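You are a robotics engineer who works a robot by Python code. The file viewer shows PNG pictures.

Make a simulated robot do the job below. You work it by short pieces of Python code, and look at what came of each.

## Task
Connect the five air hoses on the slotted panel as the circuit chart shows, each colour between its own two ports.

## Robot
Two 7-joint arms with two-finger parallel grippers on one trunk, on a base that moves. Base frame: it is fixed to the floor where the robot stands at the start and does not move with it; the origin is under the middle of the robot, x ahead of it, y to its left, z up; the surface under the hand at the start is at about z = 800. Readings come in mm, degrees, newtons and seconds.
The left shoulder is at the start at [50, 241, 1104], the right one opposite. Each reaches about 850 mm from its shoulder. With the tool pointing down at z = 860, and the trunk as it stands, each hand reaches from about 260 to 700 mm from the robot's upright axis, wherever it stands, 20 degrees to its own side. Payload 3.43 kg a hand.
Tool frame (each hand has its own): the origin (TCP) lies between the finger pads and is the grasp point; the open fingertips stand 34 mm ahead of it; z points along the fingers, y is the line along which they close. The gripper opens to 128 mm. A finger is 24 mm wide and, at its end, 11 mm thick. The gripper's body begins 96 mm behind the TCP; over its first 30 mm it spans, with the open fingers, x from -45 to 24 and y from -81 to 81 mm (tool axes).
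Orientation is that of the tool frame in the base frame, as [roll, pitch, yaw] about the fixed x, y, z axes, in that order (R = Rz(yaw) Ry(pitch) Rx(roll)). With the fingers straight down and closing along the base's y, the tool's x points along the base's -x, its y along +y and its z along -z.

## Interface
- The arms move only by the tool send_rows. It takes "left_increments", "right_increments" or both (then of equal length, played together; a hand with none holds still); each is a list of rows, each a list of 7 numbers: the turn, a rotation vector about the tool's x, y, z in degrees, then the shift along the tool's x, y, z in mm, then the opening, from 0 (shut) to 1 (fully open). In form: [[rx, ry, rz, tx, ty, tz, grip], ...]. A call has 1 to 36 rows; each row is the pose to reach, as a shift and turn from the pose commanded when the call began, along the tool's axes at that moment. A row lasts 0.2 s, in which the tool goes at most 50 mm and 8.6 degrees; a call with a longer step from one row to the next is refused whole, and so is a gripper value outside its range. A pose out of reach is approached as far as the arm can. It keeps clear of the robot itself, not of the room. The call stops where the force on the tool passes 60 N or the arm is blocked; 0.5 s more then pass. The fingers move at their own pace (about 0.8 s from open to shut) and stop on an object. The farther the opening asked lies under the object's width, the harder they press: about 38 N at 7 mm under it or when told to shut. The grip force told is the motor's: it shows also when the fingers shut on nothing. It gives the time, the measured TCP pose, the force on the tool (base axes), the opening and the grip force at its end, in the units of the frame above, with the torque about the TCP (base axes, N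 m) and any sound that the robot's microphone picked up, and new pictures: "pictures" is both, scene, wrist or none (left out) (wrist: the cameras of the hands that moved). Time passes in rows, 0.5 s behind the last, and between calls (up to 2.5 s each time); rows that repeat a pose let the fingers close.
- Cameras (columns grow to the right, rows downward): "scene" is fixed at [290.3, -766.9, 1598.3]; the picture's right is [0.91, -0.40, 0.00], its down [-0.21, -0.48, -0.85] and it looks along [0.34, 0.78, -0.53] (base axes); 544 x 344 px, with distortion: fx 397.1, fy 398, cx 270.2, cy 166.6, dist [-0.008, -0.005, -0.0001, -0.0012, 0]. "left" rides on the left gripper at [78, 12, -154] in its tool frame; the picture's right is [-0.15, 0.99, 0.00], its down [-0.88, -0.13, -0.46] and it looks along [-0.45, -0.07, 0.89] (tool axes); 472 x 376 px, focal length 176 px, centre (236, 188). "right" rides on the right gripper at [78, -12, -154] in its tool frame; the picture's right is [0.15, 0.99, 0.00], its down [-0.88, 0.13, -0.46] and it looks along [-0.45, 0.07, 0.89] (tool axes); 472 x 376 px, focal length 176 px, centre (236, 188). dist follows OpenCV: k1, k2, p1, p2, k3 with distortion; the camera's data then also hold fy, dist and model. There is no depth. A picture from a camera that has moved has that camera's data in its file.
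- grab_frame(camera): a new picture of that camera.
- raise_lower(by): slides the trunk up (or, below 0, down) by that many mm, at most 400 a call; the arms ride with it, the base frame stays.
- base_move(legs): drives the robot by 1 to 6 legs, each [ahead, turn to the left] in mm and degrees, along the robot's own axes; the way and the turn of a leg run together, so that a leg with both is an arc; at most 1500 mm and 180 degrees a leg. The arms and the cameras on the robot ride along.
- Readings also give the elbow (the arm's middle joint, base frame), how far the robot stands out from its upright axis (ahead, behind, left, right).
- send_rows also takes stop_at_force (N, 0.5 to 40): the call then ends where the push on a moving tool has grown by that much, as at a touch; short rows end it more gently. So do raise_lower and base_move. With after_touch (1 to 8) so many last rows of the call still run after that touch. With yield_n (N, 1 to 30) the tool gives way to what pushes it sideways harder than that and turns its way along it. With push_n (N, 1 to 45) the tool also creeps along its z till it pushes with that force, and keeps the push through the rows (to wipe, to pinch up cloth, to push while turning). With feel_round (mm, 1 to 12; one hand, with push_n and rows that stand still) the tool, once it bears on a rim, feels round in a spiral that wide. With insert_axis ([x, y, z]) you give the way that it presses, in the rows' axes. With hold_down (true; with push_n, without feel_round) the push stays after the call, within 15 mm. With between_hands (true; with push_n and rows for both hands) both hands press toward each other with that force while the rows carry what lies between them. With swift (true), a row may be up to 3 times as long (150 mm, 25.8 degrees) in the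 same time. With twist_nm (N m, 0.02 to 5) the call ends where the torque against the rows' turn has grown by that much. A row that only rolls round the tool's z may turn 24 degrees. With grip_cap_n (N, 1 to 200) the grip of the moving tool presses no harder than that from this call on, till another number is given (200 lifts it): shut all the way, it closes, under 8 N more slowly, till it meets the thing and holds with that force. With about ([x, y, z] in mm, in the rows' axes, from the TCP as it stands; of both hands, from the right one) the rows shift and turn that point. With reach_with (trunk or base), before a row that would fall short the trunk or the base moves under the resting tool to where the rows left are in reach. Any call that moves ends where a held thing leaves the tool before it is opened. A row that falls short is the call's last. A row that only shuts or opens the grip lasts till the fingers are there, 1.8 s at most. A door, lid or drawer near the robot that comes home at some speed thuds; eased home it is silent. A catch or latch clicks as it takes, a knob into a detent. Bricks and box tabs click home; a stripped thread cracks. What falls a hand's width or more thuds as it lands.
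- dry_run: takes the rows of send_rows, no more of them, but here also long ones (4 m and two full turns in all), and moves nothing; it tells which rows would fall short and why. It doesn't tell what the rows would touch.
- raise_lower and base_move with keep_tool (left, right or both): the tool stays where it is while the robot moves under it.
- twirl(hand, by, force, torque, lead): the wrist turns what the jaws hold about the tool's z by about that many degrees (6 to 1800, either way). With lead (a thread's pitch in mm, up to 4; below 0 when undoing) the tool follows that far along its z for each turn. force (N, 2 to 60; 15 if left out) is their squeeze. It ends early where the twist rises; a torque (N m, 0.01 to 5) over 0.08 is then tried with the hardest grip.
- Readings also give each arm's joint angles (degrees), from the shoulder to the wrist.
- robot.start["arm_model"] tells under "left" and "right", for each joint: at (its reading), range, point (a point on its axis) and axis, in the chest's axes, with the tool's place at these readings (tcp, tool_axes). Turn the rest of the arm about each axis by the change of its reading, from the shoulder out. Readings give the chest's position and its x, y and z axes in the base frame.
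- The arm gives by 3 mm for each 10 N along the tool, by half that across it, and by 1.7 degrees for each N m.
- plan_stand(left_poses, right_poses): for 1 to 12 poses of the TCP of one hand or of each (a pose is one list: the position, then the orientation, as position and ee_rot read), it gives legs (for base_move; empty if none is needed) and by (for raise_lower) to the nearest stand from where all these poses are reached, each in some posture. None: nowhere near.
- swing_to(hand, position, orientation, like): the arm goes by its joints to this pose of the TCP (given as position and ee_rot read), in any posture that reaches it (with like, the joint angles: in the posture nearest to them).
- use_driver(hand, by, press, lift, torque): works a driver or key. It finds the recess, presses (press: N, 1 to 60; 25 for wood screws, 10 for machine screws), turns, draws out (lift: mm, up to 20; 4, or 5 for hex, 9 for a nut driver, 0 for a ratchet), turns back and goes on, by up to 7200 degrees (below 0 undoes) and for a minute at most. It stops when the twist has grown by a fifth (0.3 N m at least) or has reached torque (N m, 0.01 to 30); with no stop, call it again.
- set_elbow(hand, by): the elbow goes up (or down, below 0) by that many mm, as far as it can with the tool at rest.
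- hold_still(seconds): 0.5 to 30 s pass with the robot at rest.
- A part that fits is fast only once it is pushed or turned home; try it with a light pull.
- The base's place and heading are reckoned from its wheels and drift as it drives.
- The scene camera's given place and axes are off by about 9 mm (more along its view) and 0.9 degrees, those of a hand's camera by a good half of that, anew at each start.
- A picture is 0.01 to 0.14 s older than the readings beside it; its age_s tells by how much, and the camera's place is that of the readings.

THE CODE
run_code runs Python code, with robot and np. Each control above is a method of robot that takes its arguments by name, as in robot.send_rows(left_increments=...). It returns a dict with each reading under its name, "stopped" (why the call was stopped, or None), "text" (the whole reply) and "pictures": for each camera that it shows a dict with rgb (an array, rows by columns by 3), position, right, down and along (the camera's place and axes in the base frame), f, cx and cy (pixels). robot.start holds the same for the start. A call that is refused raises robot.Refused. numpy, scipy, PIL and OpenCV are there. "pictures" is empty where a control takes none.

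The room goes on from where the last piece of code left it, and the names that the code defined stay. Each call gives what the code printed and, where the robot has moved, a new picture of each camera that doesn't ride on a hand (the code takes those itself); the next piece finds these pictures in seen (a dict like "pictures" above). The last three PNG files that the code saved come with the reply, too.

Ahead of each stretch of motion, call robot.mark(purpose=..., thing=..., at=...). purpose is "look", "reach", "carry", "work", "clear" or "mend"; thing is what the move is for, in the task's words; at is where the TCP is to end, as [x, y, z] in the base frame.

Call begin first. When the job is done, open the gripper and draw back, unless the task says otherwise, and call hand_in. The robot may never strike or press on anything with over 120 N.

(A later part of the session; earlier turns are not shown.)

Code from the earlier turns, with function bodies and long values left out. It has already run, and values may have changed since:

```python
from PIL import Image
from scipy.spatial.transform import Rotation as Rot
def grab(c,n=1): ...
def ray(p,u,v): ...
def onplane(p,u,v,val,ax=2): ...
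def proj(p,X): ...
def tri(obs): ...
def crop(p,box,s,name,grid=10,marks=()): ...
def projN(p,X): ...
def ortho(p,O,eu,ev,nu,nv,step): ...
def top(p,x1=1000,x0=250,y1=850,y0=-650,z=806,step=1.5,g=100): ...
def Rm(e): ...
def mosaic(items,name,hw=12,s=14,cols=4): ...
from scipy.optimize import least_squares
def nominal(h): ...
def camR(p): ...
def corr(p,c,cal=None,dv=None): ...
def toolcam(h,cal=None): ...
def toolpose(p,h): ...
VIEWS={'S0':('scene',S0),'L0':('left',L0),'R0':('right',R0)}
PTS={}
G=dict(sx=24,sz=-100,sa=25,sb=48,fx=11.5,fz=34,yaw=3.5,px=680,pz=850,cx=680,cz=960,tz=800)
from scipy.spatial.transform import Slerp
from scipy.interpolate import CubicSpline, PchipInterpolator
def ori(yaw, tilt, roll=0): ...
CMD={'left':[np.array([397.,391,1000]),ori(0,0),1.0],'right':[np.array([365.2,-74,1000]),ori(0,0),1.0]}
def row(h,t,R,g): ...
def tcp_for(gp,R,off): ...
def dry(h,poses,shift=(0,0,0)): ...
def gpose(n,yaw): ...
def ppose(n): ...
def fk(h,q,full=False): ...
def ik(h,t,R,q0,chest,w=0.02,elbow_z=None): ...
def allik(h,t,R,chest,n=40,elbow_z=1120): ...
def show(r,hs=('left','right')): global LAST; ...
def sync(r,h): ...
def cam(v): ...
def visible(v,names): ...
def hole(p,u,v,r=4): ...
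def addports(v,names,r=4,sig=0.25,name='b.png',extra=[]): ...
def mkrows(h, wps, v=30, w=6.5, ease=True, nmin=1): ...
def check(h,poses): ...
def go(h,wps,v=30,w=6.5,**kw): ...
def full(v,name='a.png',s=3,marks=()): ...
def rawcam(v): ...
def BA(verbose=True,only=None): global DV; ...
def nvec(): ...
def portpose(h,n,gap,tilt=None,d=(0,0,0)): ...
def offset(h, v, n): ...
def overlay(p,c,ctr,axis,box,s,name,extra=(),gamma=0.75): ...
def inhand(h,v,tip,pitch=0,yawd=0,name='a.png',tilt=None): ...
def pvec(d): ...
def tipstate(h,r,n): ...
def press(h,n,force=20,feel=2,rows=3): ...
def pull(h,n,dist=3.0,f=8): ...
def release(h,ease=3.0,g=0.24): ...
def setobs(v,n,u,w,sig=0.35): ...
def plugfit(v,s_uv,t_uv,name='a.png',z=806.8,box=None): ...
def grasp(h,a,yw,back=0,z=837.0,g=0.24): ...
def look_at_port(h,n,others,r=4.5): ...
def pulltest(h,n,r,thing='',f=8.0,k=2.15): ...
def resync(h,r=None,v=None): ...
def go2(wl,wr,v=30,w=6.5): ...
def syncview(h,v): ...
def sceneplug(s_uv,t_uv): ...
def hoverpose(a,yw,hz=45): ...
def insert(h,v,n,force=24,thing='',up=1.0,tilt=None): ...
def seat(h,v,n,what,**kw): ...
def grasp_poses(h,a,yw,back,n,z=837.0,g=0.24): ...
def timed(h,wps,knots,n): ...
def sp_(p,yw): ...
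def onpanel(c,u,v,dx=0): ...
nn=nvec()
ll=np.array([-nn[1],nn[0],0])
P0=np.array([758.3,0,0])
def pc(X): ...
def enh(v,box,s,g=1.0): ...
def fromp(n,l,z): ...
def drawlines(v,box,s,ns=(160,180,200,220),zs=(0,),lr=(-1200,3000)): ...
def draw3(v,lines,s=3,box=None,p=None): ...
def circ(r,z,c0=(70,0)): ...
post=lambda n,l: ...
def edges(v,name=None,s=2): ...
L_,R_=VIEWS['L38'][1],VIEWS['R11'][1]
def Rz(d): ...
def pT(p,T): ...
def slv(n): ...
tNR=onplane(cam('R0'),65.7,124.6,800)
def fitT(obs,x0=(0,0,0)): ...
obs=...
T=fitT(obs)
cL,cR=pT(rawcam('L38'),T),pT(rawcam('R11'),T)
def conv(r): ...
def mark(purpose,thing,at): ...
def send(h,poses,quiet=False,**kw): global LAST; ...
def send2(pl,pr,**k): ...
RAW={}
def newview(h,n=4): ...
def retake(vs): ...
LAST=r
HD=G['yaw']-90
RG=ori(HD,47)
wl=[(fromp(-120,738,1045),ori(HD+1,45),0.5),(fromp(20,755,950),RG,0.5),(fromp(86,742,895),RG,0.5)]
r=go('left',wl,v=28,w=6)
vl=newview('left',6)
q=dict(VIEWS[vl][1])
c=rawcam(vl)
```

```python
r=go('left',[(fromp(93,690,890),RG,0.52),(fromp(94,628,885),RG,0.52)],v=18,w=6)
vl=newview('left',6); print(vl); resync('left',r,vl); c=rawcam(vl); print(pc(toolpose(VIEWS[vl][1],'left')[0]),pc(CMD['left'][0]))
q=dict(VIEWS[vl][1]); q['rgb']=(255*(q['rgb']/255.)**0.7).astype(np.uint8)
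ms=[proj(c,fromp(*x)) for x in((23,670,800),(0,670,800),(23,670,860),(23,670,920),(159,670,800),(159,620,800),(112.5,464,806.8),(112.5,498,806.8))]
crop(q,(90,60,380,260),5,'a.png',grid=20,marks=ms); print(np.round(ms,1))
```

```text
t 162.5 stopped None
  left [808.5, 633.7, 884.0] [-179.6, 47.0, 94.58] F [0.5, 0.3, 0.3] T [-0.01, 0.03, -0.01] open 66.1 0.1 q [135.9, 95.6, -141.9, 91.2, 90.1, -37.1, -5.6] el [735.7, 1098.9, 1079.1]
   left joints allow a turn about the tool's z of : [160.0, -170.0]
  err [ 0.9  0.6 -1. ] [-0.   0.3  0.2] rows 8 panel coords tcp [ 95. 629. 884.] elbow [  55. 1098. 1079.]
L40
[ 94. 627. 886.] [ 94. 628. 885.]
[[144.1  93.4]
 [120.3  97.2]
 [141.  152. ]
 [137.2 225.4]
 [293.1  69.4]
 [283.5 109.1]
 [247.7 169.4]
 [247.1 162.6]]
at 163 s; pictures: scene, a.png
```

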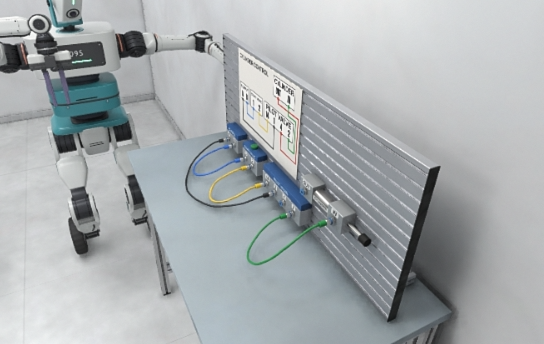

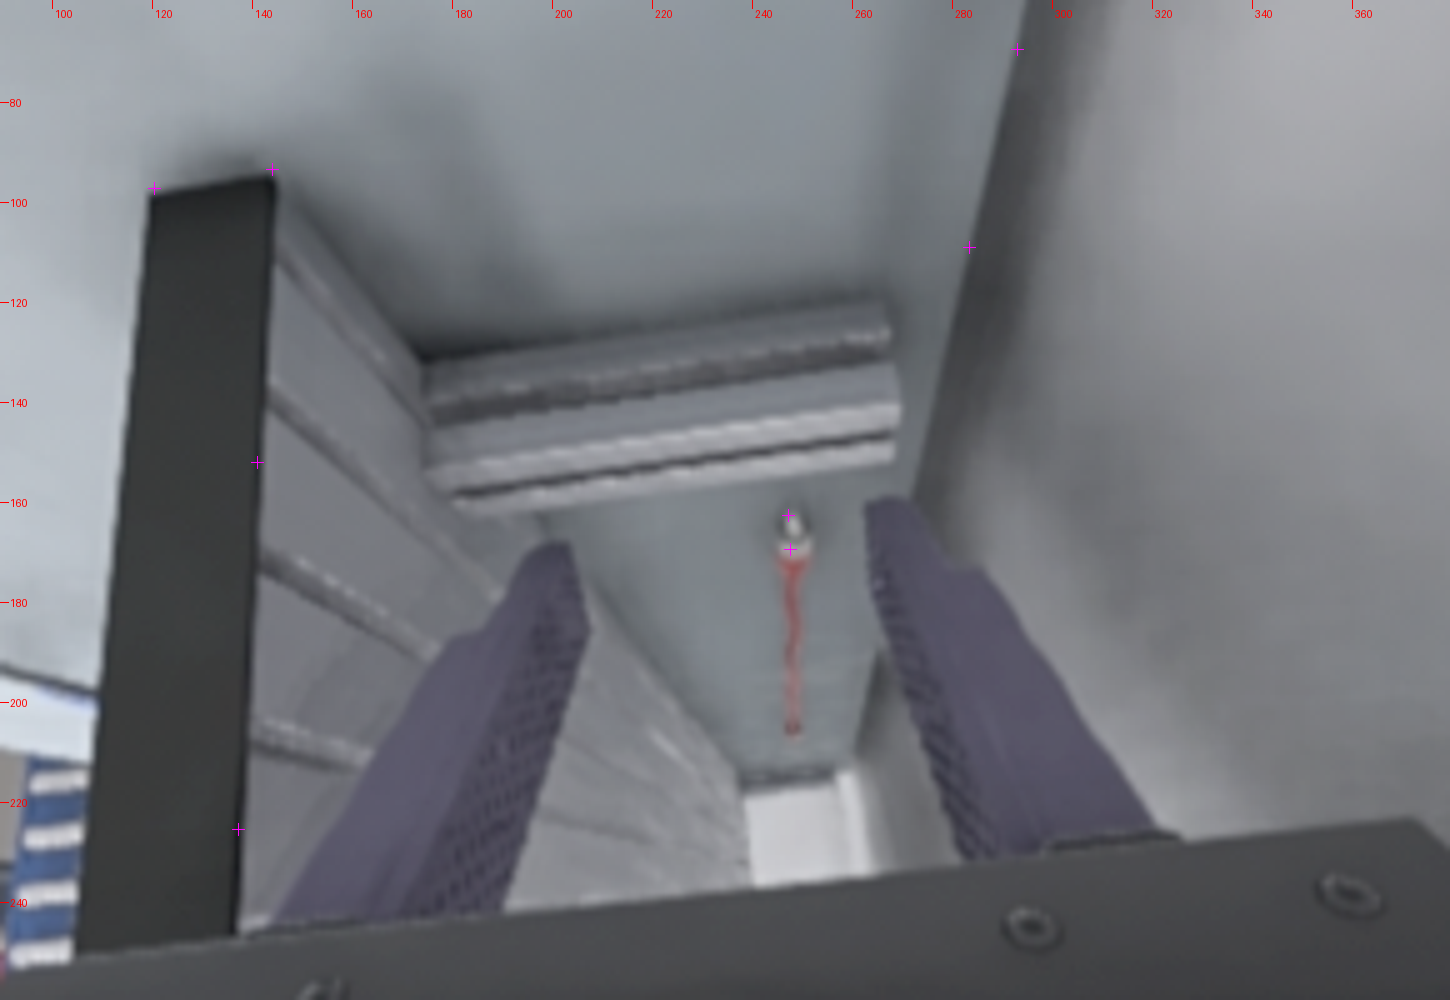

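```python
lf=pc(onplane(c,266,119.8,800))[1]; o,d=ray(c,269.3,140); X=o+d*((lf-(o-P0)@ll)/(d@ll)); print('foot outer l',lf,'top',pc(X),'inner',pc(onplane(c,268,151,X[2])))
assert X[2]<838
poses=mkrows('left',[(fromp(95,560,878),RG,0.52),(fromp(95.5,505,852),RG,0.52),(fromp(95.5,484,833.3),RG,0.52)],v=5.2)
print(len(poses)); assert check('left',poses)
r=send('left',poses,stop_at_force=4)
vl=newview('left',6); print(vl); resync('left',r,vl); c=rawcam(vl); print(pc(toolpose(VIEWS[vl][1],'left')[0]),pc(CMD['left'][0]))
q=dict(VIEWS[vl][1]); q['rgb']=(255*(q['rgb']/255.)**0.6).astype(np.uint8)
ms=[proj(c,fromp(*x)) for x in((112.5,464,806.8),(112.5,498,806.8))]
crop(q,(170,110,310,230),9,'a.png',grid=10,marks=ms); print(np.round(ms,1))
```

```text
foot outer l 605.0 top [140. 605. 828.] inner [141. 577. 828.]
32
t 169.4 stopped None
  left [819.3, 489.3, 831.9] [179.7, 47.3, 93.78] F [0.0, 0.2, -0.1] T [0.0, 0.0, -0.01] open 66.1 0.1 q [87.4, 61.2, -111.4, 51.6, 126.7, -26.1, -29.6] el [702.5, 927.4, 1088.9]
   left joints allow a turn about the tool's z of : [150.0, -220.0]
  err [ 0.  -0.2 -1.4] [-0.3 -0.2 -0.1] rows 32 panel coords tcp [ 95. 484. 832.] elbow [  10.  929. 1089.]
L41
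[ 94. 482. 833.] [ 95. 483. 833.]
[[249.3 166.2]
 [248.3 152.5]]
at 169 s; pictures: scene, a.png
```

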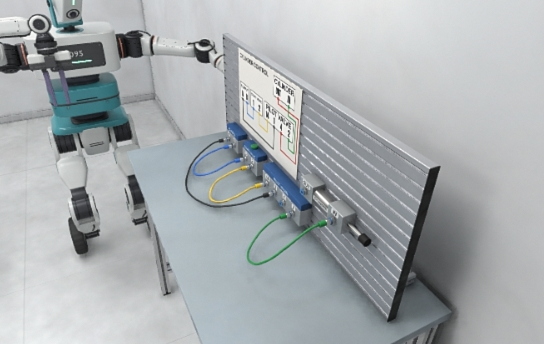

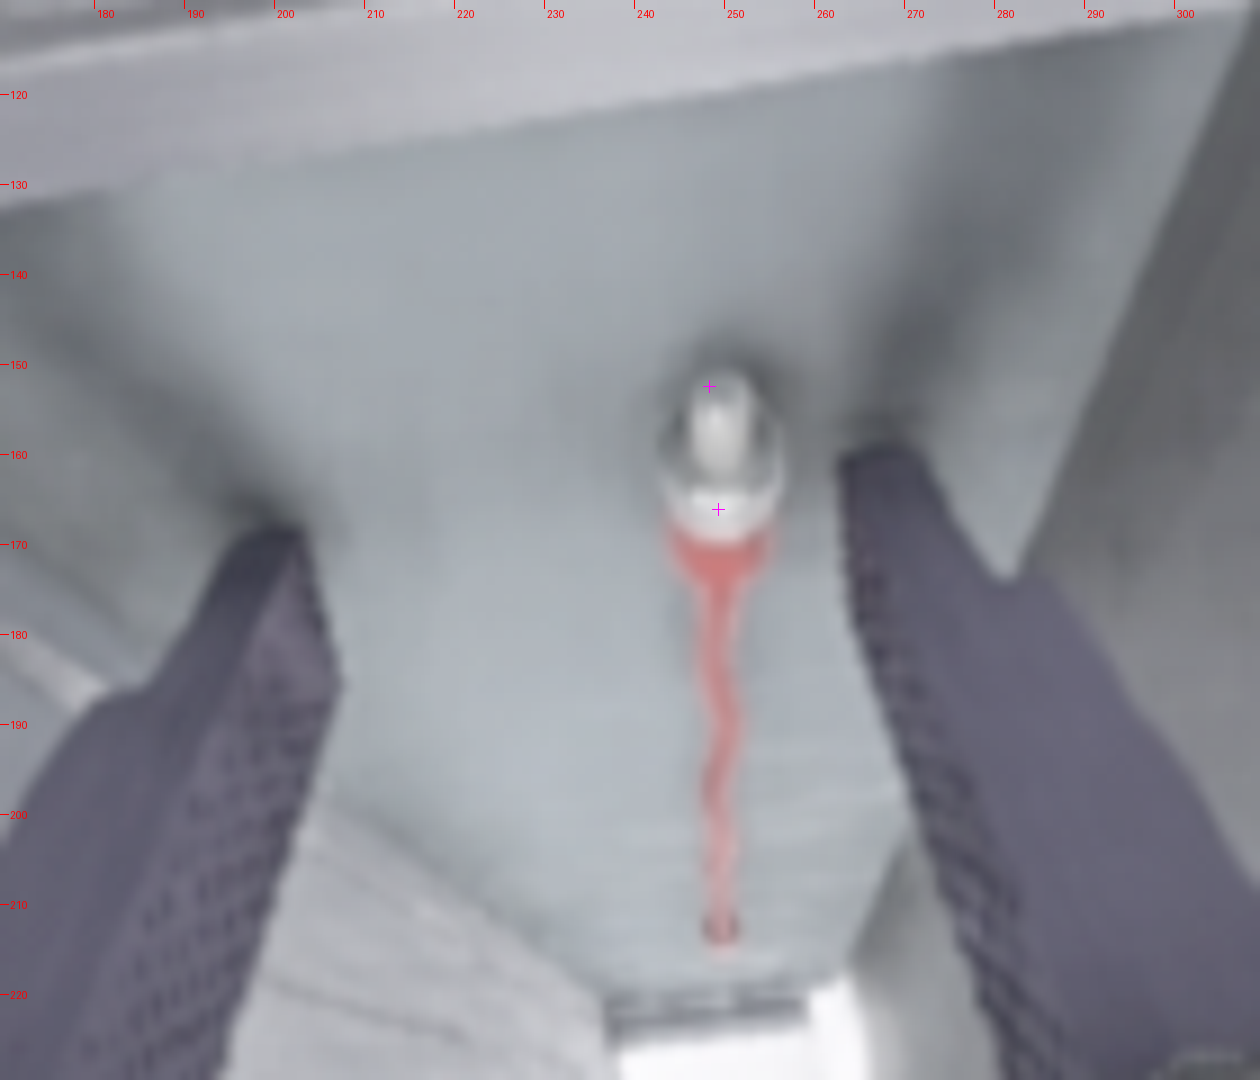

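```python
t,R,_=CMD['left']
r=send('left',[(t,R,g) for g in (0.44,0.37,0.30,0.23,0.16,0.0)])
vl=newview('left',6); print(vl); q=dict(VIEWS[vl][1]); q['rgb']=(255*(q['rgb']/255.)**0.6).astype(np.uint8)
crop(q,(200,135,275,225),12,'a.png',grid=10)
```

```text
t 171.1 stopped None
  left [819.3, 489.2, 831.8] [179.7, 47.3, 93.78] F [0.4, -0.7, -0.3] T [0.03, 0.0, -0.01] open 12.4 37.9 q [87.3, 61.2, -111.4, 51.6, 126.6, -26.1, -29.6] el [702.5, 927.4, 1088.9]
   left_mean force : [0.1, -0.06, 0.1]
   right_mean force : [0.09, 0.04, 0.11]
   left joints allow a turn about the tool's z of : [150.0, -220.0]
  err [ 0.3  0.5 -0.8] [-0.1 -0.1  0. ] rows 6 panel coords tcp [ 95. 484. 832.] elbow [  10.  929. 1089.]
L42
at 171 s; pictures: scene, a.png
```

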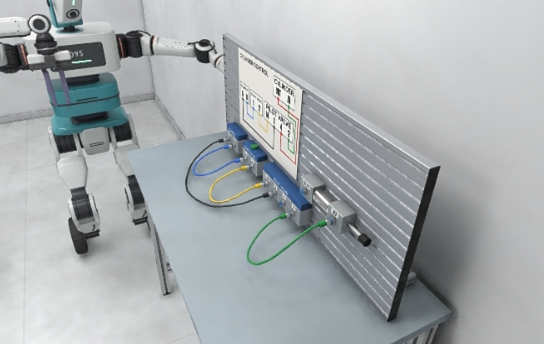

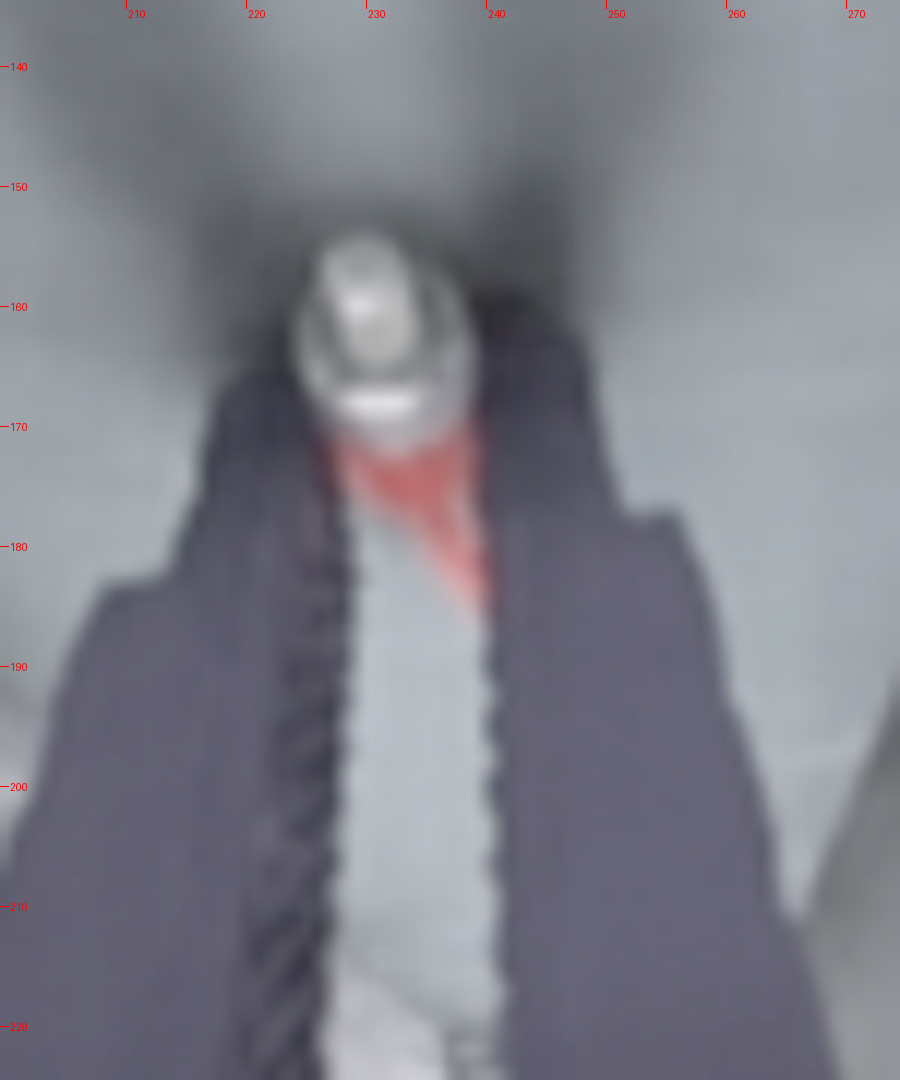

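```python
CMD['left'][2]=0.0
p1=mkrows('left',[(fromp(95,500,880),RG,0),(fromp(95,640,935),RG,0)],v=14,ease=True)
save=list(CMD['left']); CMD['left']=[p1[-3][0],RG,0]
p2=mkrows('left',[(fromp(92,730,1040),RG,0),(fromp(75,785,1200),RG,0),(fromp(60,800,1305),ori(HD,50),0)],v=24,ease=False); CMD['left']=save
poses=p1[:-2]+p2; print(len(poses),[int(np.linalg.norm(b[0]-a[0])) for a,b in zip(poses,poses[1:])])
ok=check('left',poses); print(ok)
if ok:
    mark('carry','red hose, out from behind the panel',poses[-1][0])
    r=send('left',poses)
    vl=newview('left',4); print(vl); resync('left',r,vl); full(vl)
    crop(grab('scene',6),(130,0,300,170),7,'b.png')
```

```text
32 [15, 14, 11, 10, 11, 11, 12, 13, 14, 14, 15, 16, 17, 25, 25, 24, 24, 23, 22, 22, 23, 23, 24, 24, 24, 24, 23, 23, 23, 23, 24]
True
t 178.1 stopped None
  left [763.7, 800.4, 1305.8] [-179.7, 49.8, 94.38] F [0.1, 0.3, 0.0] T [-0.01, 0.01, -0.03] open 12.6 38.2 q [146.0, 79.1, -70.8, 80.9, 88.2, -115.0, 1.2] el [731.1, 1060.6, 1169.0]
   left joints allow a turn about the tool's z of : [170.0, -170.0]
  err [ 2.2 -1.8  0.8] [0.2 0.2 0.1] rows 32 panel coords tcp [  62.  798. 1306.] elbow [  48. 1060. 1169.]
L43
at 180 s; pictures: scene, a.png, b.png
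```

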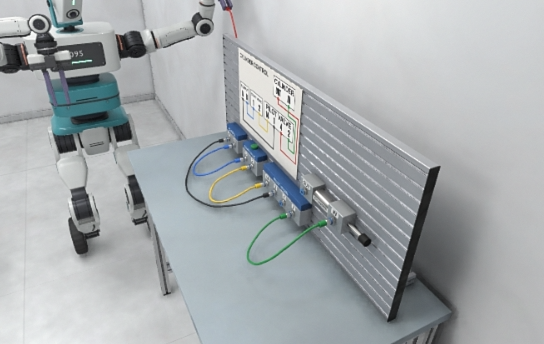

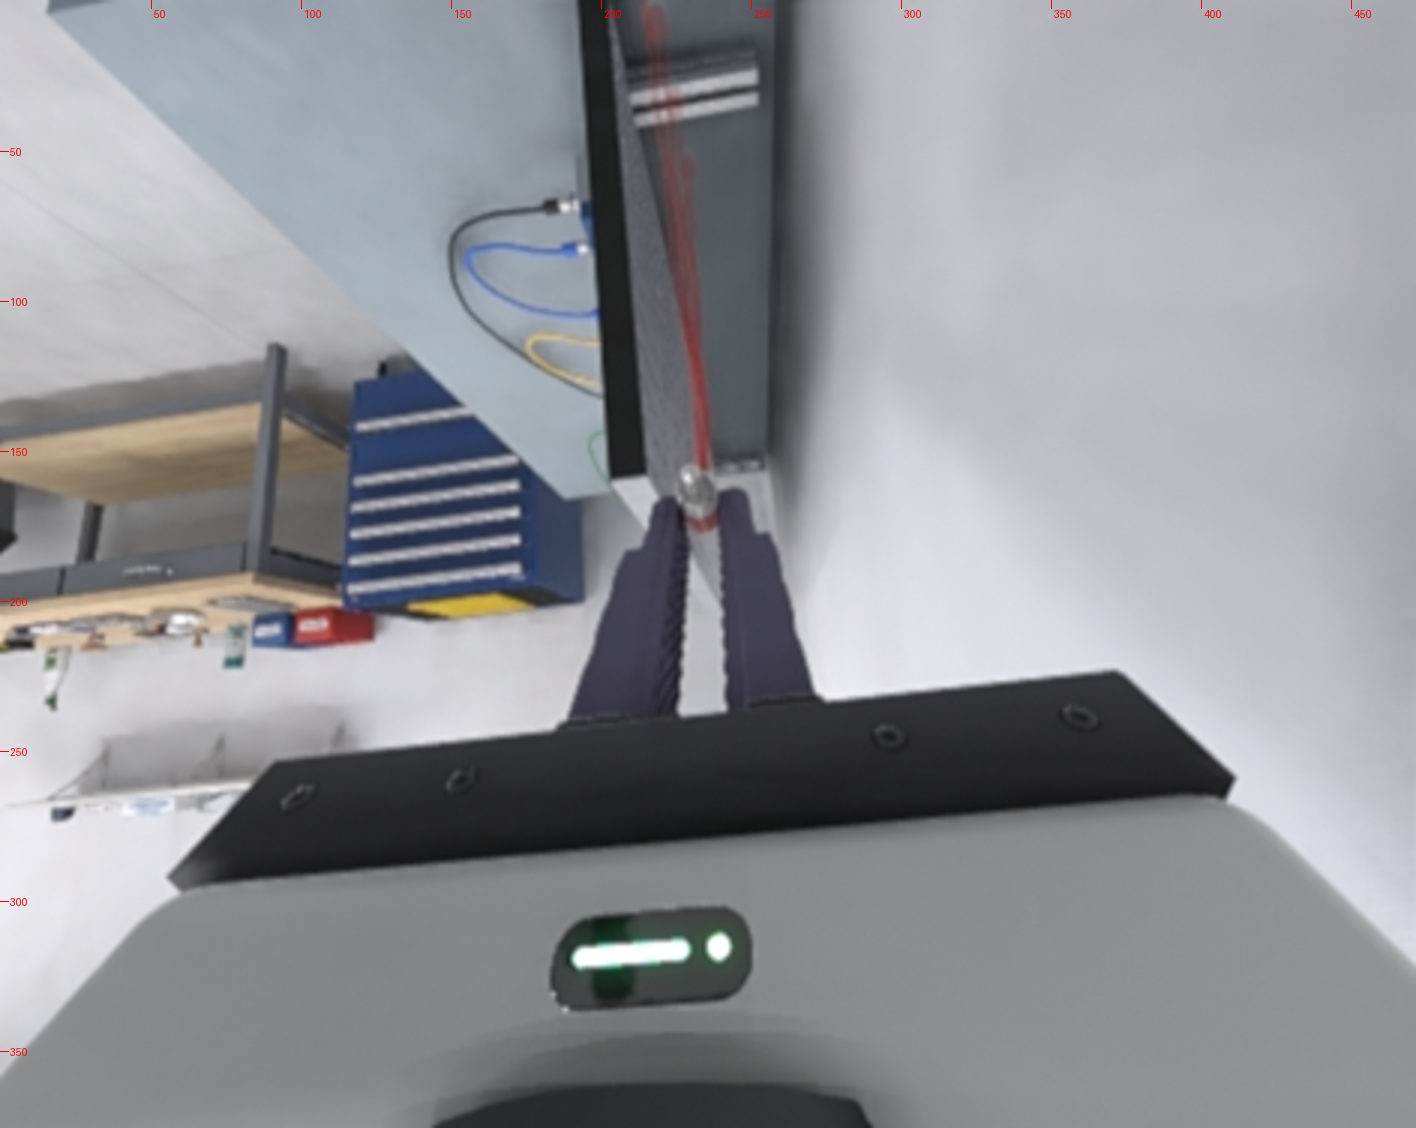

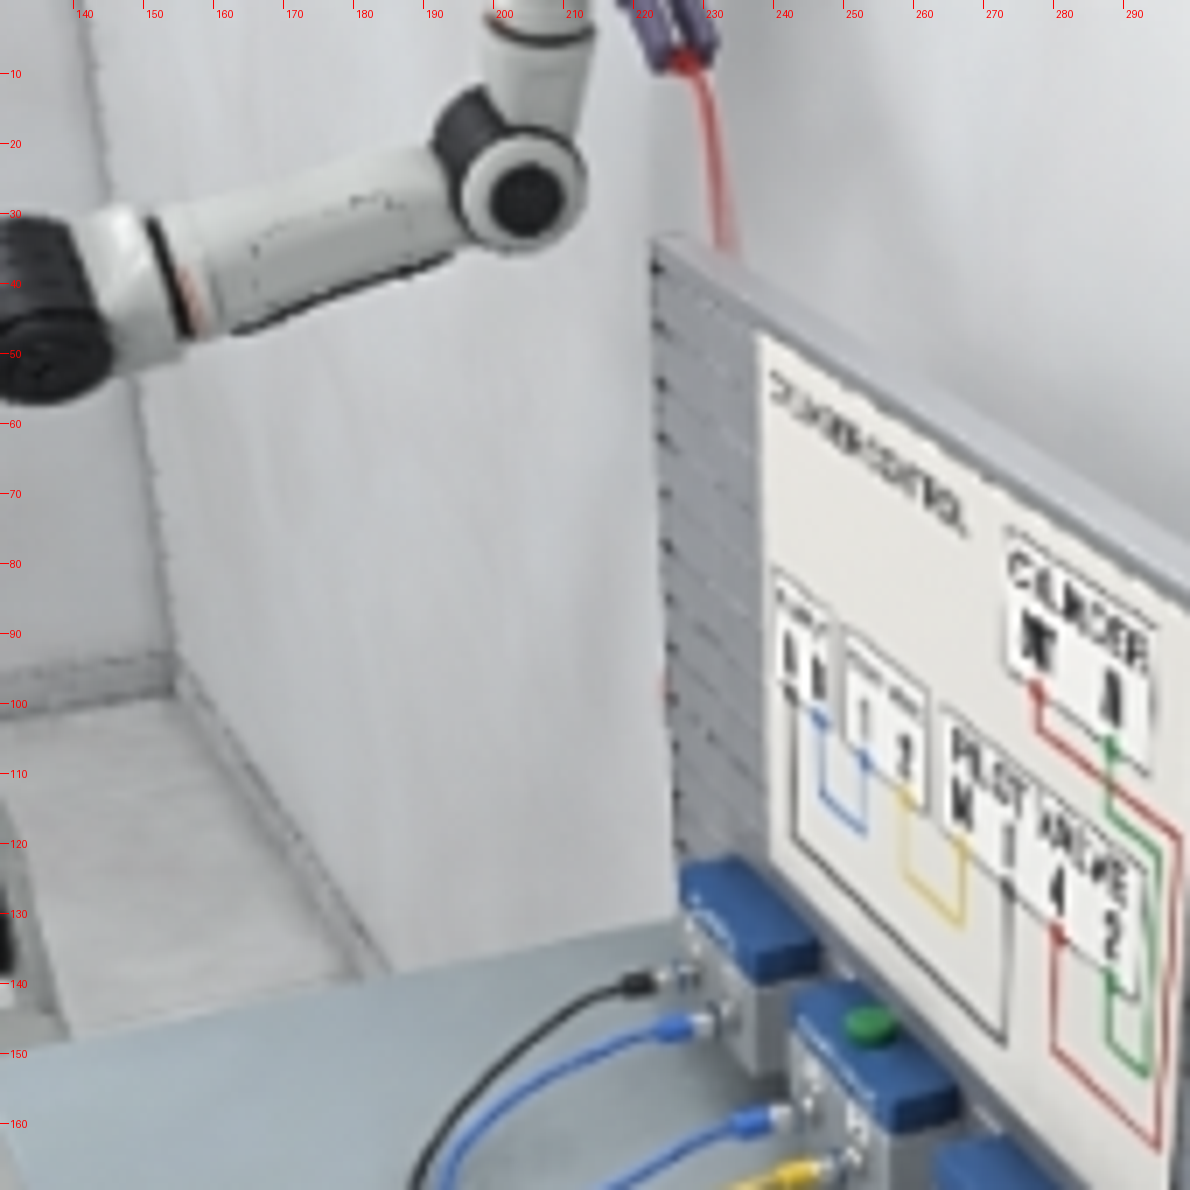

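```python
v=newview('left'); print(v); full(v)
v2=newview('right'); print(v2)
s=robot.grab_frame(camera='scene'); print(s.keys())
```

```text
L44
R12
dict_keys(['stopped', 'text', 'taken', 'pictures'])
at 184 s; pictures: a.png
```

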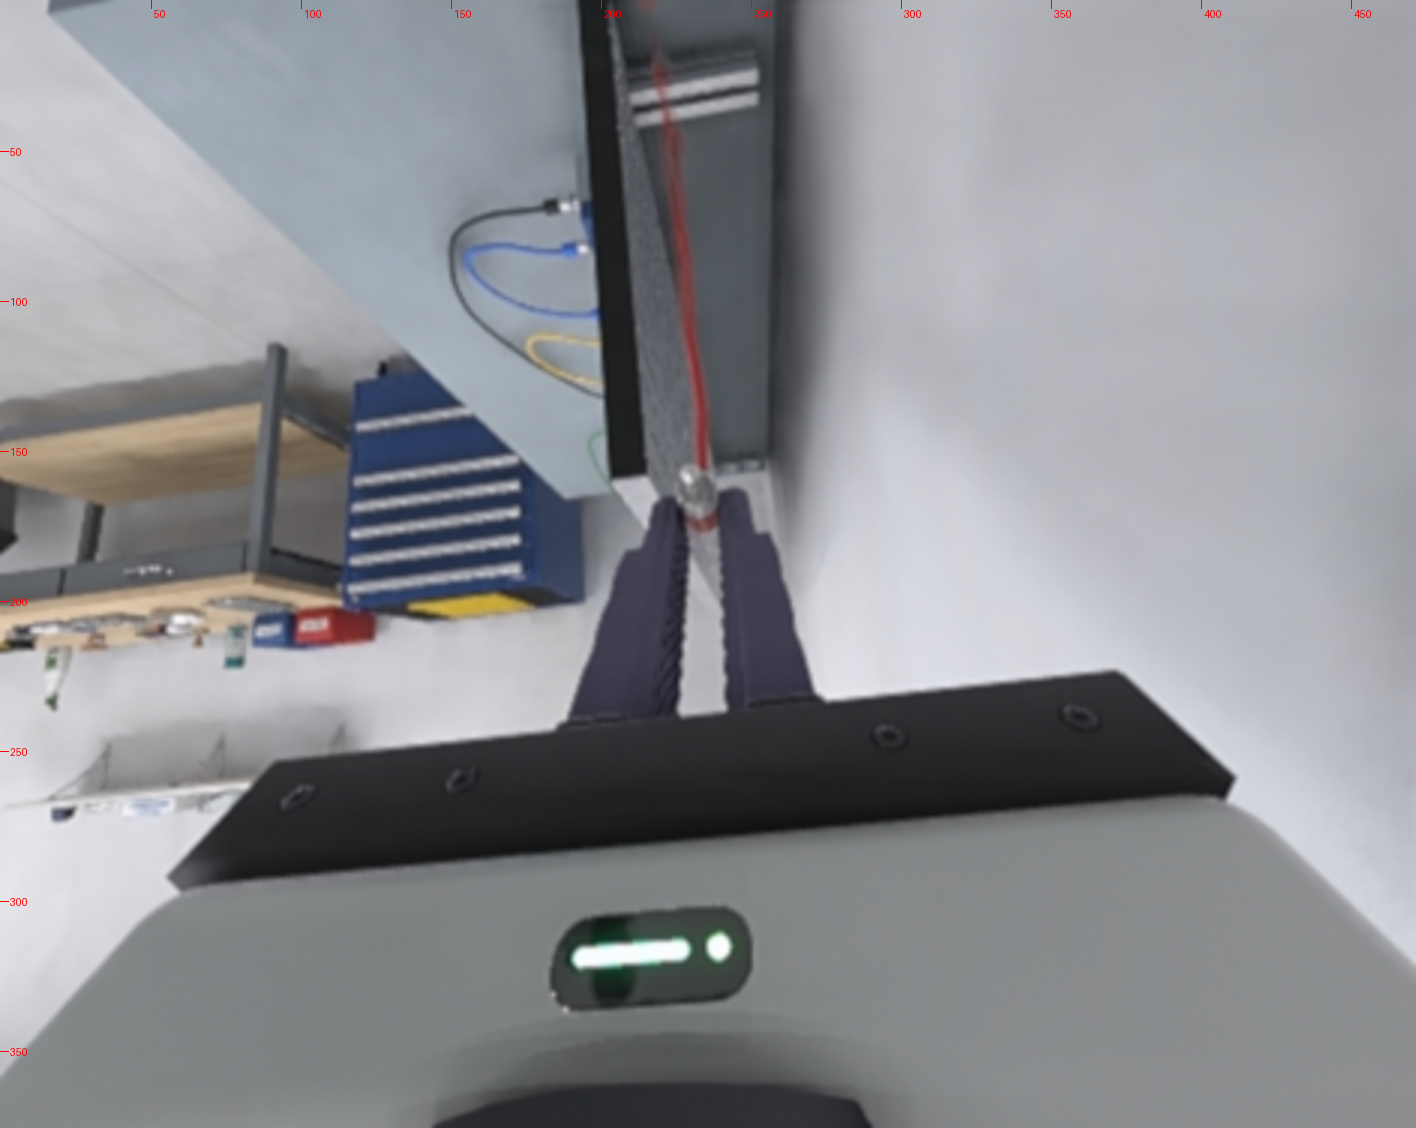

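```python
full('R12','a.png',s=3)
sp=s['pictures']['scene']; crop(sp,(0,0,544,344),3,'b.png',grid=50)
print(s['text'])
print(LAST['text'])
```

```text
taken
time: 178.1
left_position: [765.1, 817.2, 1305.8]
left_ee_rot: [-179.7, 49.8, 94.9]
left_contact_force: [0.1, 0.3, 0.0]
left_torque: [-0.01, 0.01, -0.03]
left_opening: 12.6
left_gripper_force: 38.2
left_joint angles: [146.0, 79.1, -70.8, 80.9, 88.2, -115.0, 1.2]
left_elbow: [730.2, 1077.1, 1169.0]
right_position: [130.3, 737.4, 1041.2]
right_ee_rot: [179.8, 9.7, 95.9]
right_contact_force: [0.6, 0.4, 0.4]
right_torque: [-0.02, 0.01, 0.01]
right_opening: 31.0
right_gripper_force: 0.1
right_joint angles: [124.9, 31.8, -92.6, 116.8, -66.1, 89.8, -95.5]
right_elbow: [-173.3, 788.7, 1256.9]
left joints allow a turn about the tool's z of: [170.0, -170.0]
trunk travel left (down, up): [-273.0, 128.0]
robot x, y, heading: [179.6, 1102.6, -84.3]
stands out: [387.0, 280.0, 619.0, 445.0]
chest position: [180.7, 1105.2, 1102.6]
chest axes: [[0.1039, -0.9946, -0.0001], [0.9946, 0.1039, -0.0001], [0.0001, -0.0001, 1.0]]
at 184 s; pictures: a.png, b.png
```

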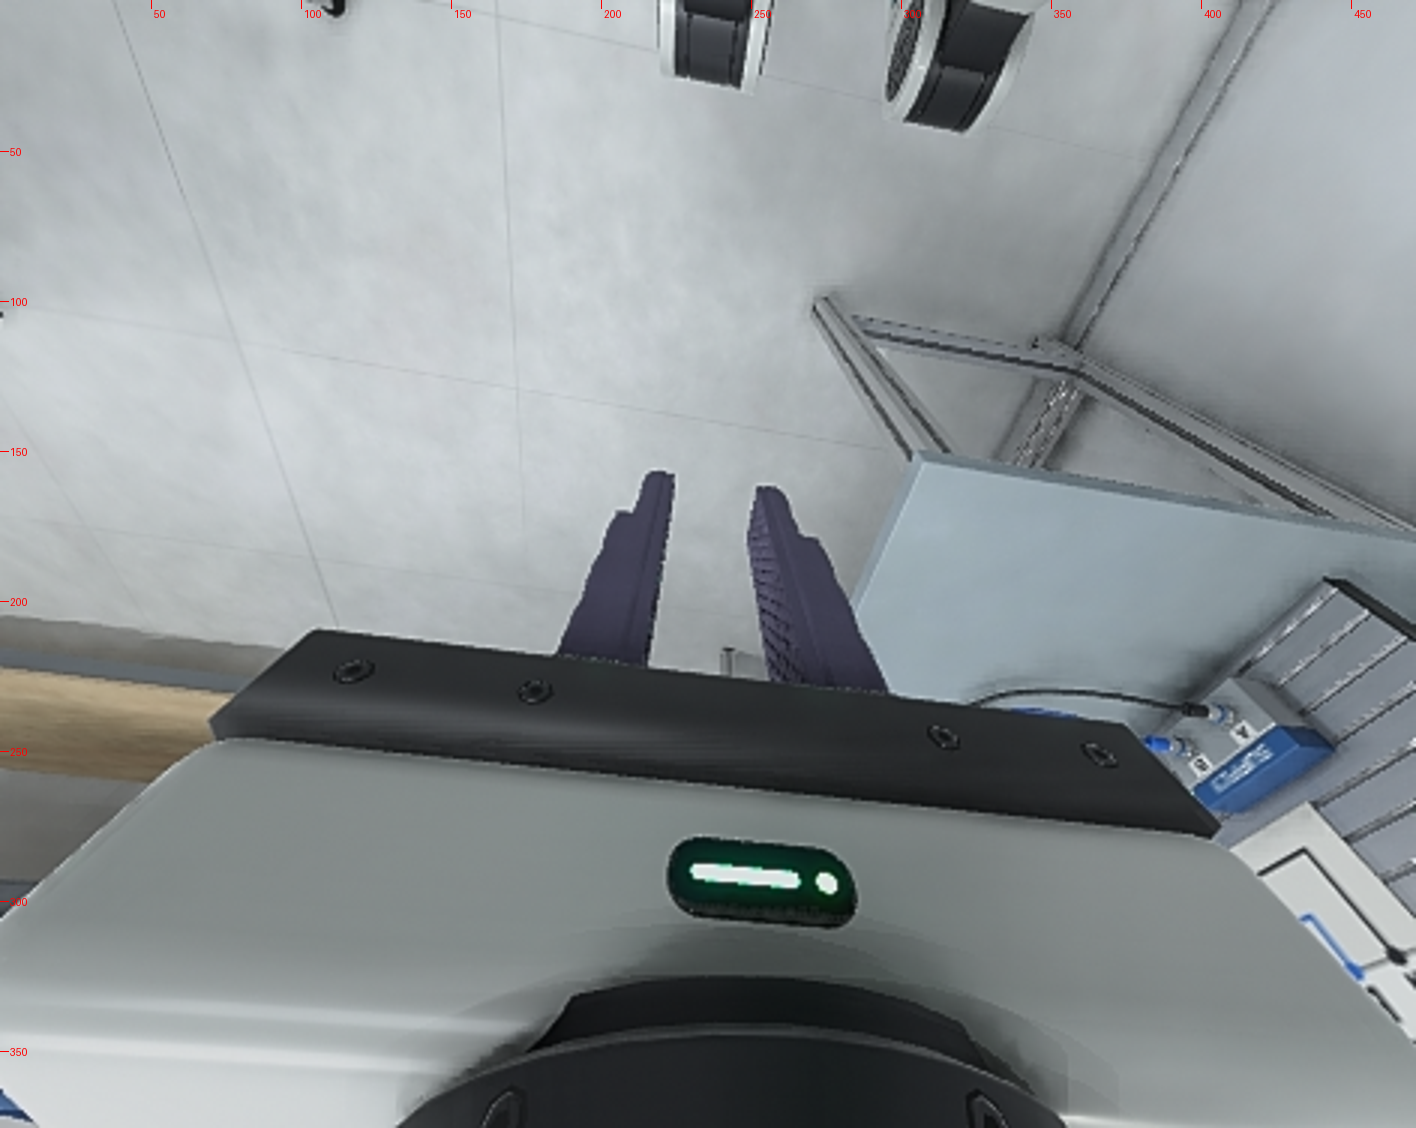

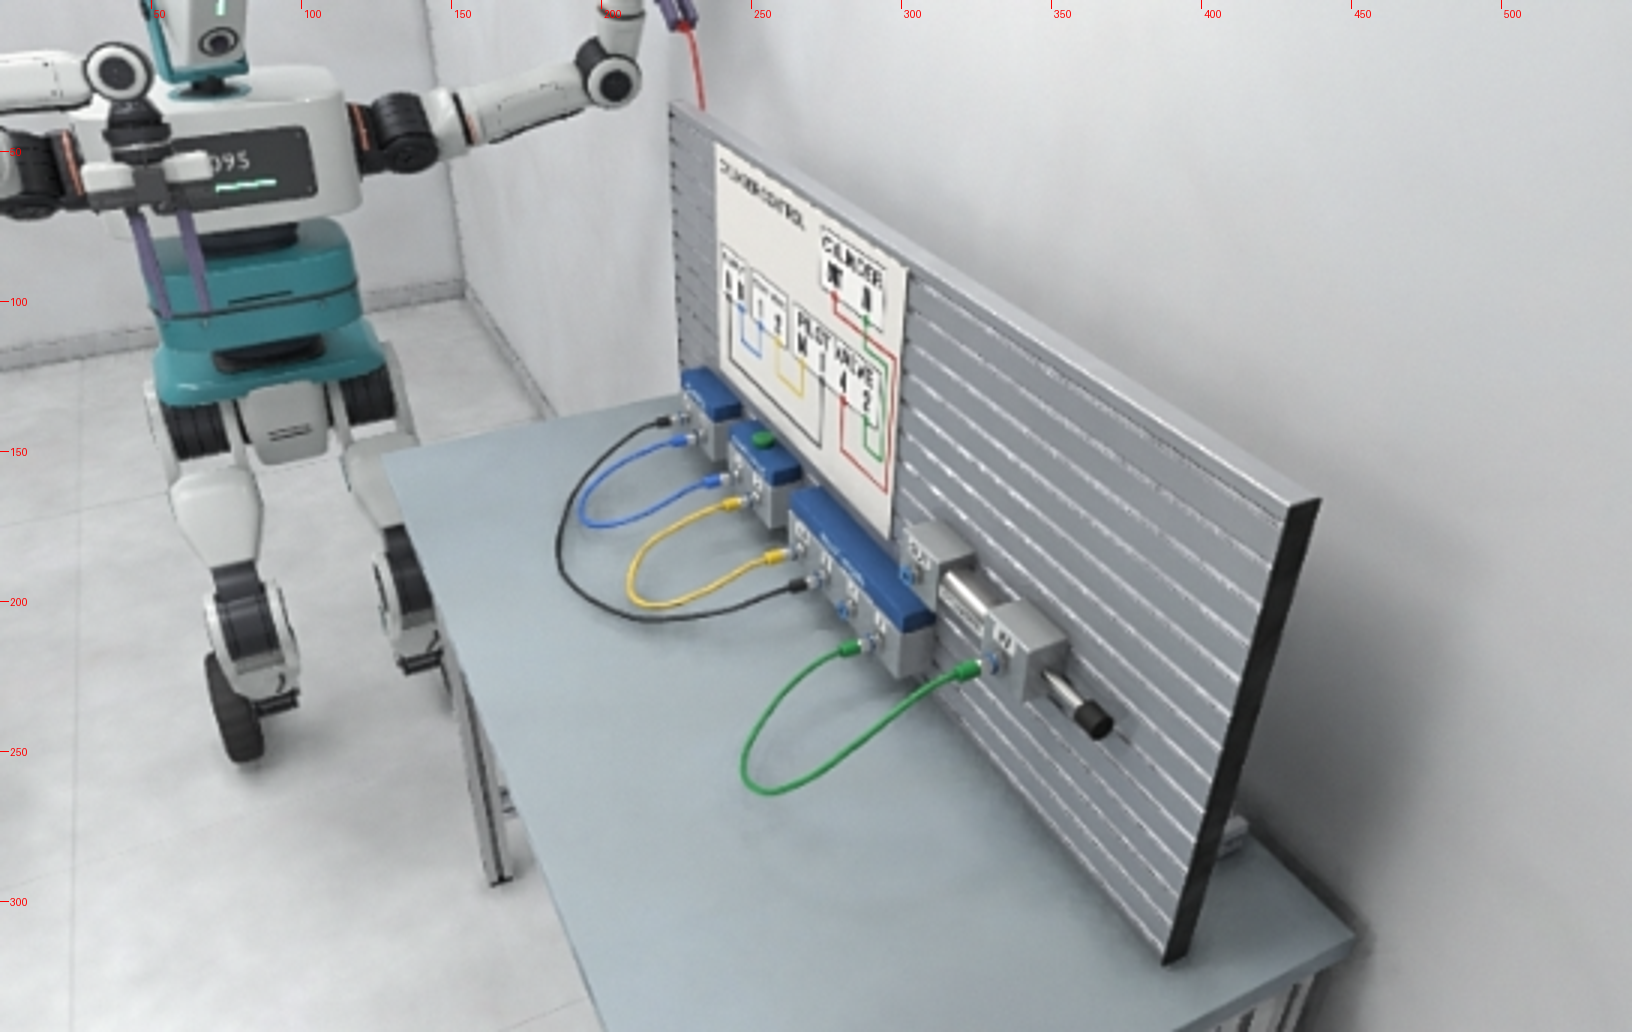

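```python
print({k:pc(v).tolist() for k,v in PTS.items()})
HD=G['yaw']-90
def W(n,l,z,yaw,tilt,g=0.0): return (fromp(n,l,z),ori(yaw,tilt),g)
def smooth(h,wps,n,v=30,w=6.5,ramp=5):
    P_=np.array([CMD[h][0]]+[x[0] for x in wps]); Rs=[CMD[h][1]]+[x[1] for x in wps]; gs=[CMD[h][2]]+[x[2] for x in wps]
    d=[max(np.linalg.norm(P_[i+1]-P_[i])/v,np.degrees(Rot.from_matrix(Rs[i].T@Rs[i+1]).magnitude())/w,1e-3) for i in range(len(wps))]
    s=np.concatenate([[0],np.cumsum(d)]); sp=PchipInterpolator(s,P_); sl=Slerp(s,Rot.from_matrix(np.array(Rs)))
    ww=np.minimum(1,np.minimum((np.arange(n)+0.7)/ramp,(n-np.arange(n)-0.3)/ramp)); ss=np.minimum(np.cumsum(ww)/ww.sum(),1)*s[-1]
    return [(sp(x),sl(x).as_matrix(),float(np.interp(x,s,gs))) for x in ss]
cands={'a':[W(35,850,1310,HD,56),W(-60,860,1310,HD,60),W(-200,780,1310,HD,60),W(-305,600,1310,HD,60),W(-320,380,1300,HD,60)],
 'b':[W(10,835,1310,HD+15,56),W(-90,830,1310,HD+25,60),W(-220,740,1310,HD+18,60),W(-310,570,1310,HD+4,60),W(-320,380,1300,HD,60)],
 'c':[W(35,860,1310,HD,60),W(-60,870,1310,HD,68),W(-200,780,1310,HD,68),W(-305,600,1310,HD,64),W(-320,380,1300,HD,60)]}
for k,w in cands.items():
    ps=smooth('left',w,36); print(k,check('left',ps), max(np.linalg.norm(ps[i+1][0]-ps[i][0]) for i in range(35)))
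```

```text
{'A': [-52.0, 539.0, 859.0], 'B': [-52.0, 485.0, 859.0], 'IN': [-51.0, -143.0, 974.0], 'OUT': [-52.0, -13.0, 975.0], 'P1': [-52.0, 155.0, 859.0], 'P14': [-52.0, 211.0, 859.0], 'P2': [-52.0, 43.0, 859.0], 'P4': [-52.0, 99.0, 859.0], 'S1': [-52.0, 379.0, 859.0], 'S2': [-52.0, 325.0, 859.0], 'bL': [-97.0, 320.0, 807.0], 'bR': [-93.0, -32.0, 807.0], 'gL': [-321.0, 412.0, 807.0], 'gR': [-324.0, -43.0, 807.0], 'kL': [-217.0, 633.0, 807.0], 'kR': [-215.0, 16.0, 807.0], 'tNL': [-399.0, 715.0, 800.0], 'yL': [-163.0, 144.0, 807.0], 'yR': [-98.0, -208.0, 808.0]}
a True 26.082135744170746
left hand would fall short: row 6, 7, 8, 9, 10 (row 6: joint 1, 6 at its end (1 is at the shoulder); short by 10.0 mm and 2.0 degrees; another posture of the arm reaches the last pose; with reach_with the robot looks for a place from which the rows are in reach)
b False 24.558259273636754
c True 27.202553372603365
at 187 s; pictures: scene
```

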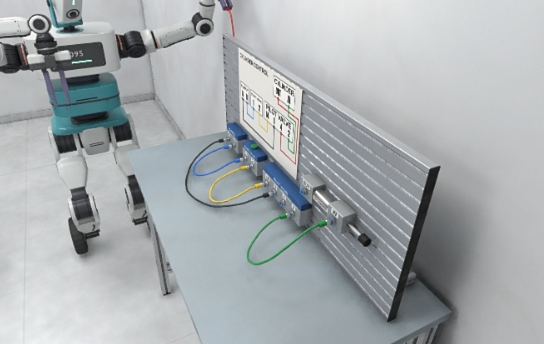

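```python
w=[W(35,850,1310,HD,56),W(-60,860,1310,HD,60),W(-200,780,1310,HD,60),W(-305,600,1310,HD,60),W(-320,350,1285,HD,62)]
ps=smooth('left',w,34); assert check('left',ps)
mark('carry','red hose round the end of the panel to the front of the table',ps[-1][0])
r=send('left',ps)
v=newview('left',1); full(v,'a.png',s=2)
ims=[robot.grab_frame(camera='scene')['pictures']['scene'] for _ in range(4)]
Wd=Image.new('RGB',(4*420,780))
for i,p in enumerate(ims): Wd.paste(crop(p,(130,0,270,260),3,None,grid=50),(i*420,0))
Wd.save('b.png')
```

```text
t 196.6 stopped None
  left [411.9, 326.3, 1284.0] [180.0, 61.7, 93.98] F [0.6, -0.2, 0.3] T [0.04, 0.0, -0.02] open 12.6 38.3 q [117.8, 0.2, -80.9, 15.9, 72.7, -59.6, 16.5] el [433.2, 794.3, 1248.5]
   left joints allow a turn about the tool's z of : [190.0, -150.0]
  err [-2.4 -0.2 -1. ] [ 0.3  0.  -0.1] rows 34 panel coords tcp [-322.  350. 1284.] elbow [-268.  815. 1248.]
at 198 s; pictures: scene, a.png, b.png
```

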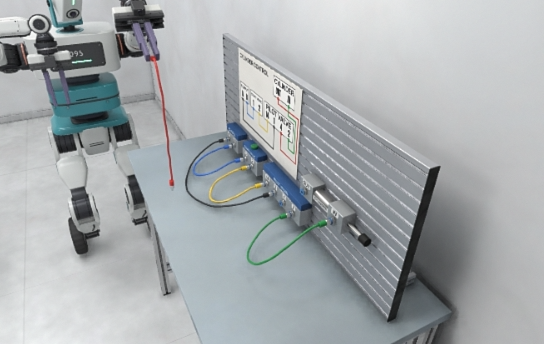

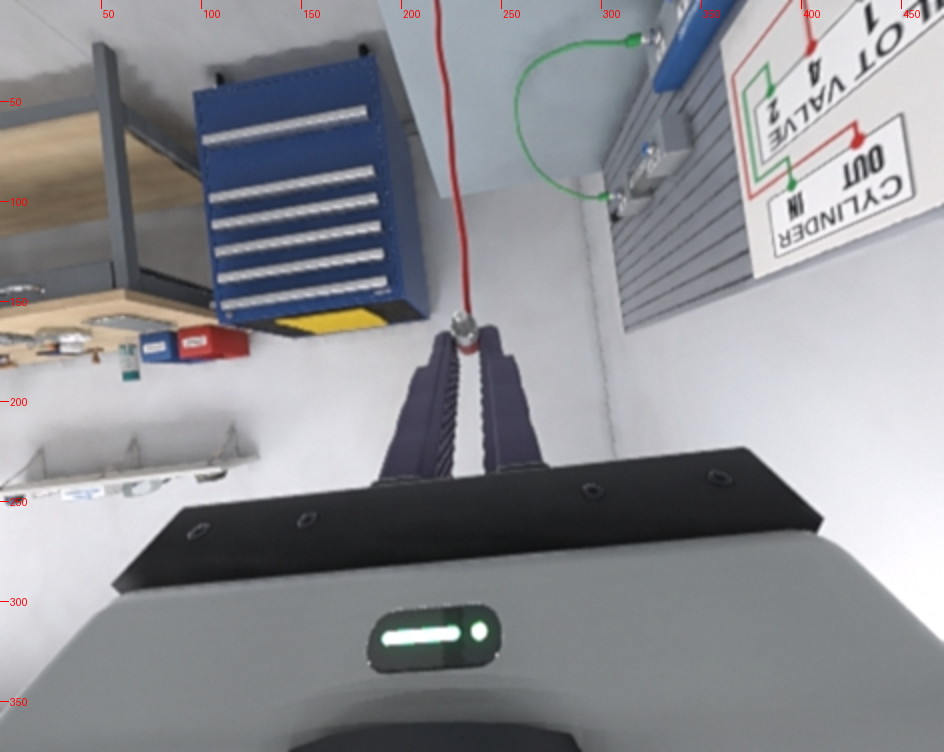

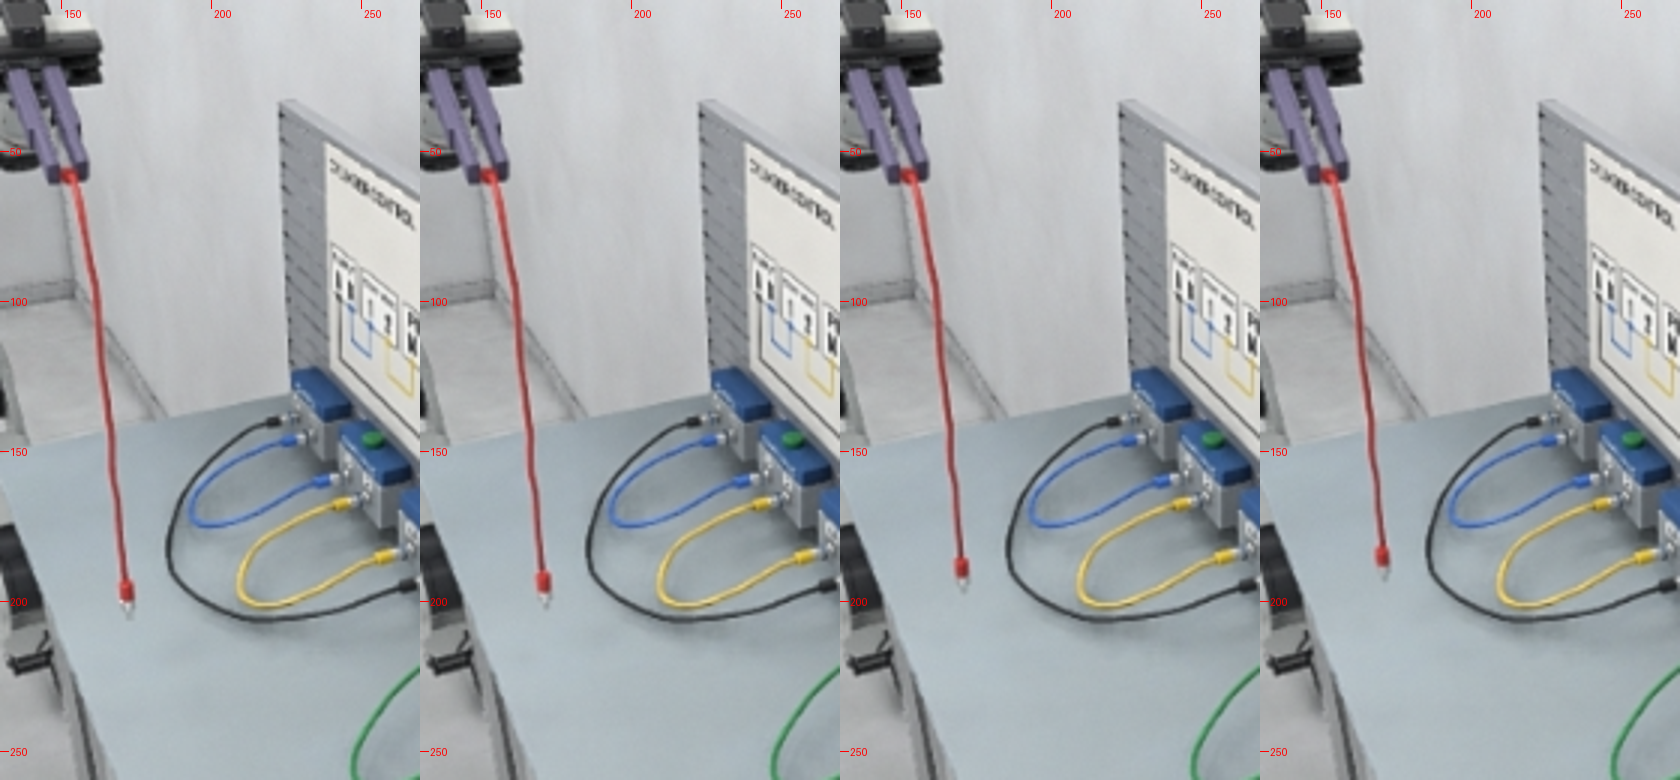

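```python
c=cam('S0')
def atl(c,u,v,l):
    o,d=ray(c,u,v); return o+d*((l-(o-P0)@ll)/(d@ll))
for uv in [(172,204),(170.5,190),(171,183)]:
    print(uv,[pc(atl(c,*uv,l)).tolist() for l in (170,200,230,260,290)])
print('grip',[pc(atl(c,152.3,58,l)).tolist() for l in (310,320,330)], pc(CMD['left'][0]+CMD['left'][1]@np.array([0,0,30])))
# track the swing for a while
tr=[]
for i in range(14):
    rr=robot.grab_frame(camera='scene'); a=rr['pictures']['scene']['rgb'].astype(float)
    red=(a[...,0]-np.maximum(a[...,1],a[...,2]))[150:230,150:200]>60
    ys,xs=np.nonzero(red); y1=ys.max(); sel=ys>y1-6
    tr.append((round(xs[sel].mean()+150,1),round(ys[sel].mean()+150,1)))
print(tr)
```

```text
(172, 204) [[-355.0, 170.0, 905.0], [-350.0, 200.0, 883.0], [-344.0, 230.0, 860.0], [-339.0, 260.0, 837.0], [-334.0, 290.0, 814.0]]
(170.5, 190) [[-354.0, 170.0, 953.0], [-349.0, 200.0, 932.0], [-343.0, 230.0, 910.0], [-338.0, 260.0, 889.0], [-332.0, 290.0, 868.0]]
(171, 183) [[-350.0, 170.0, 975.0], [-345.0, 200.0, 954.0], [-339.0, 230.0, 934.0], [-333.0, 260.0, 913.0], [-328.0, 290.0, 892.0]]
grip [[-328.0, 310.0, 1271.0], [-326.0, 320.0, 1268.0], [-324.0, 330.0, 1265.0]] [-320.  324. 1271.]
[(np.float64(174.5), np.float64(195.3)), (np.float64(170.9), np.float64(192.0)), (np.float64(168.6), np.float64(188.2)), (np.float64(167.5), np.float64(185.3)), (np.float64(167.6), np.float64(183.3)), (np.float64(169.6), np.float64(182.6)), (np.float64(172.0), np.float64(184.2)), (np.float64(175.6), np.float64(187.3)), (np.float64(178.3), np.float64(189.6)), (np.float64(180.4), np.float64(192.4)), (np.float64(181.6), np.float64(195.0)), (np.float64(181.5), np.float64(196.1)), (np.float64(179.9), np.float64(196.2)), (np.float64(176.5), np.float64(195.3))]
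at 202 s; pictures: none, as the robot has not moved
```

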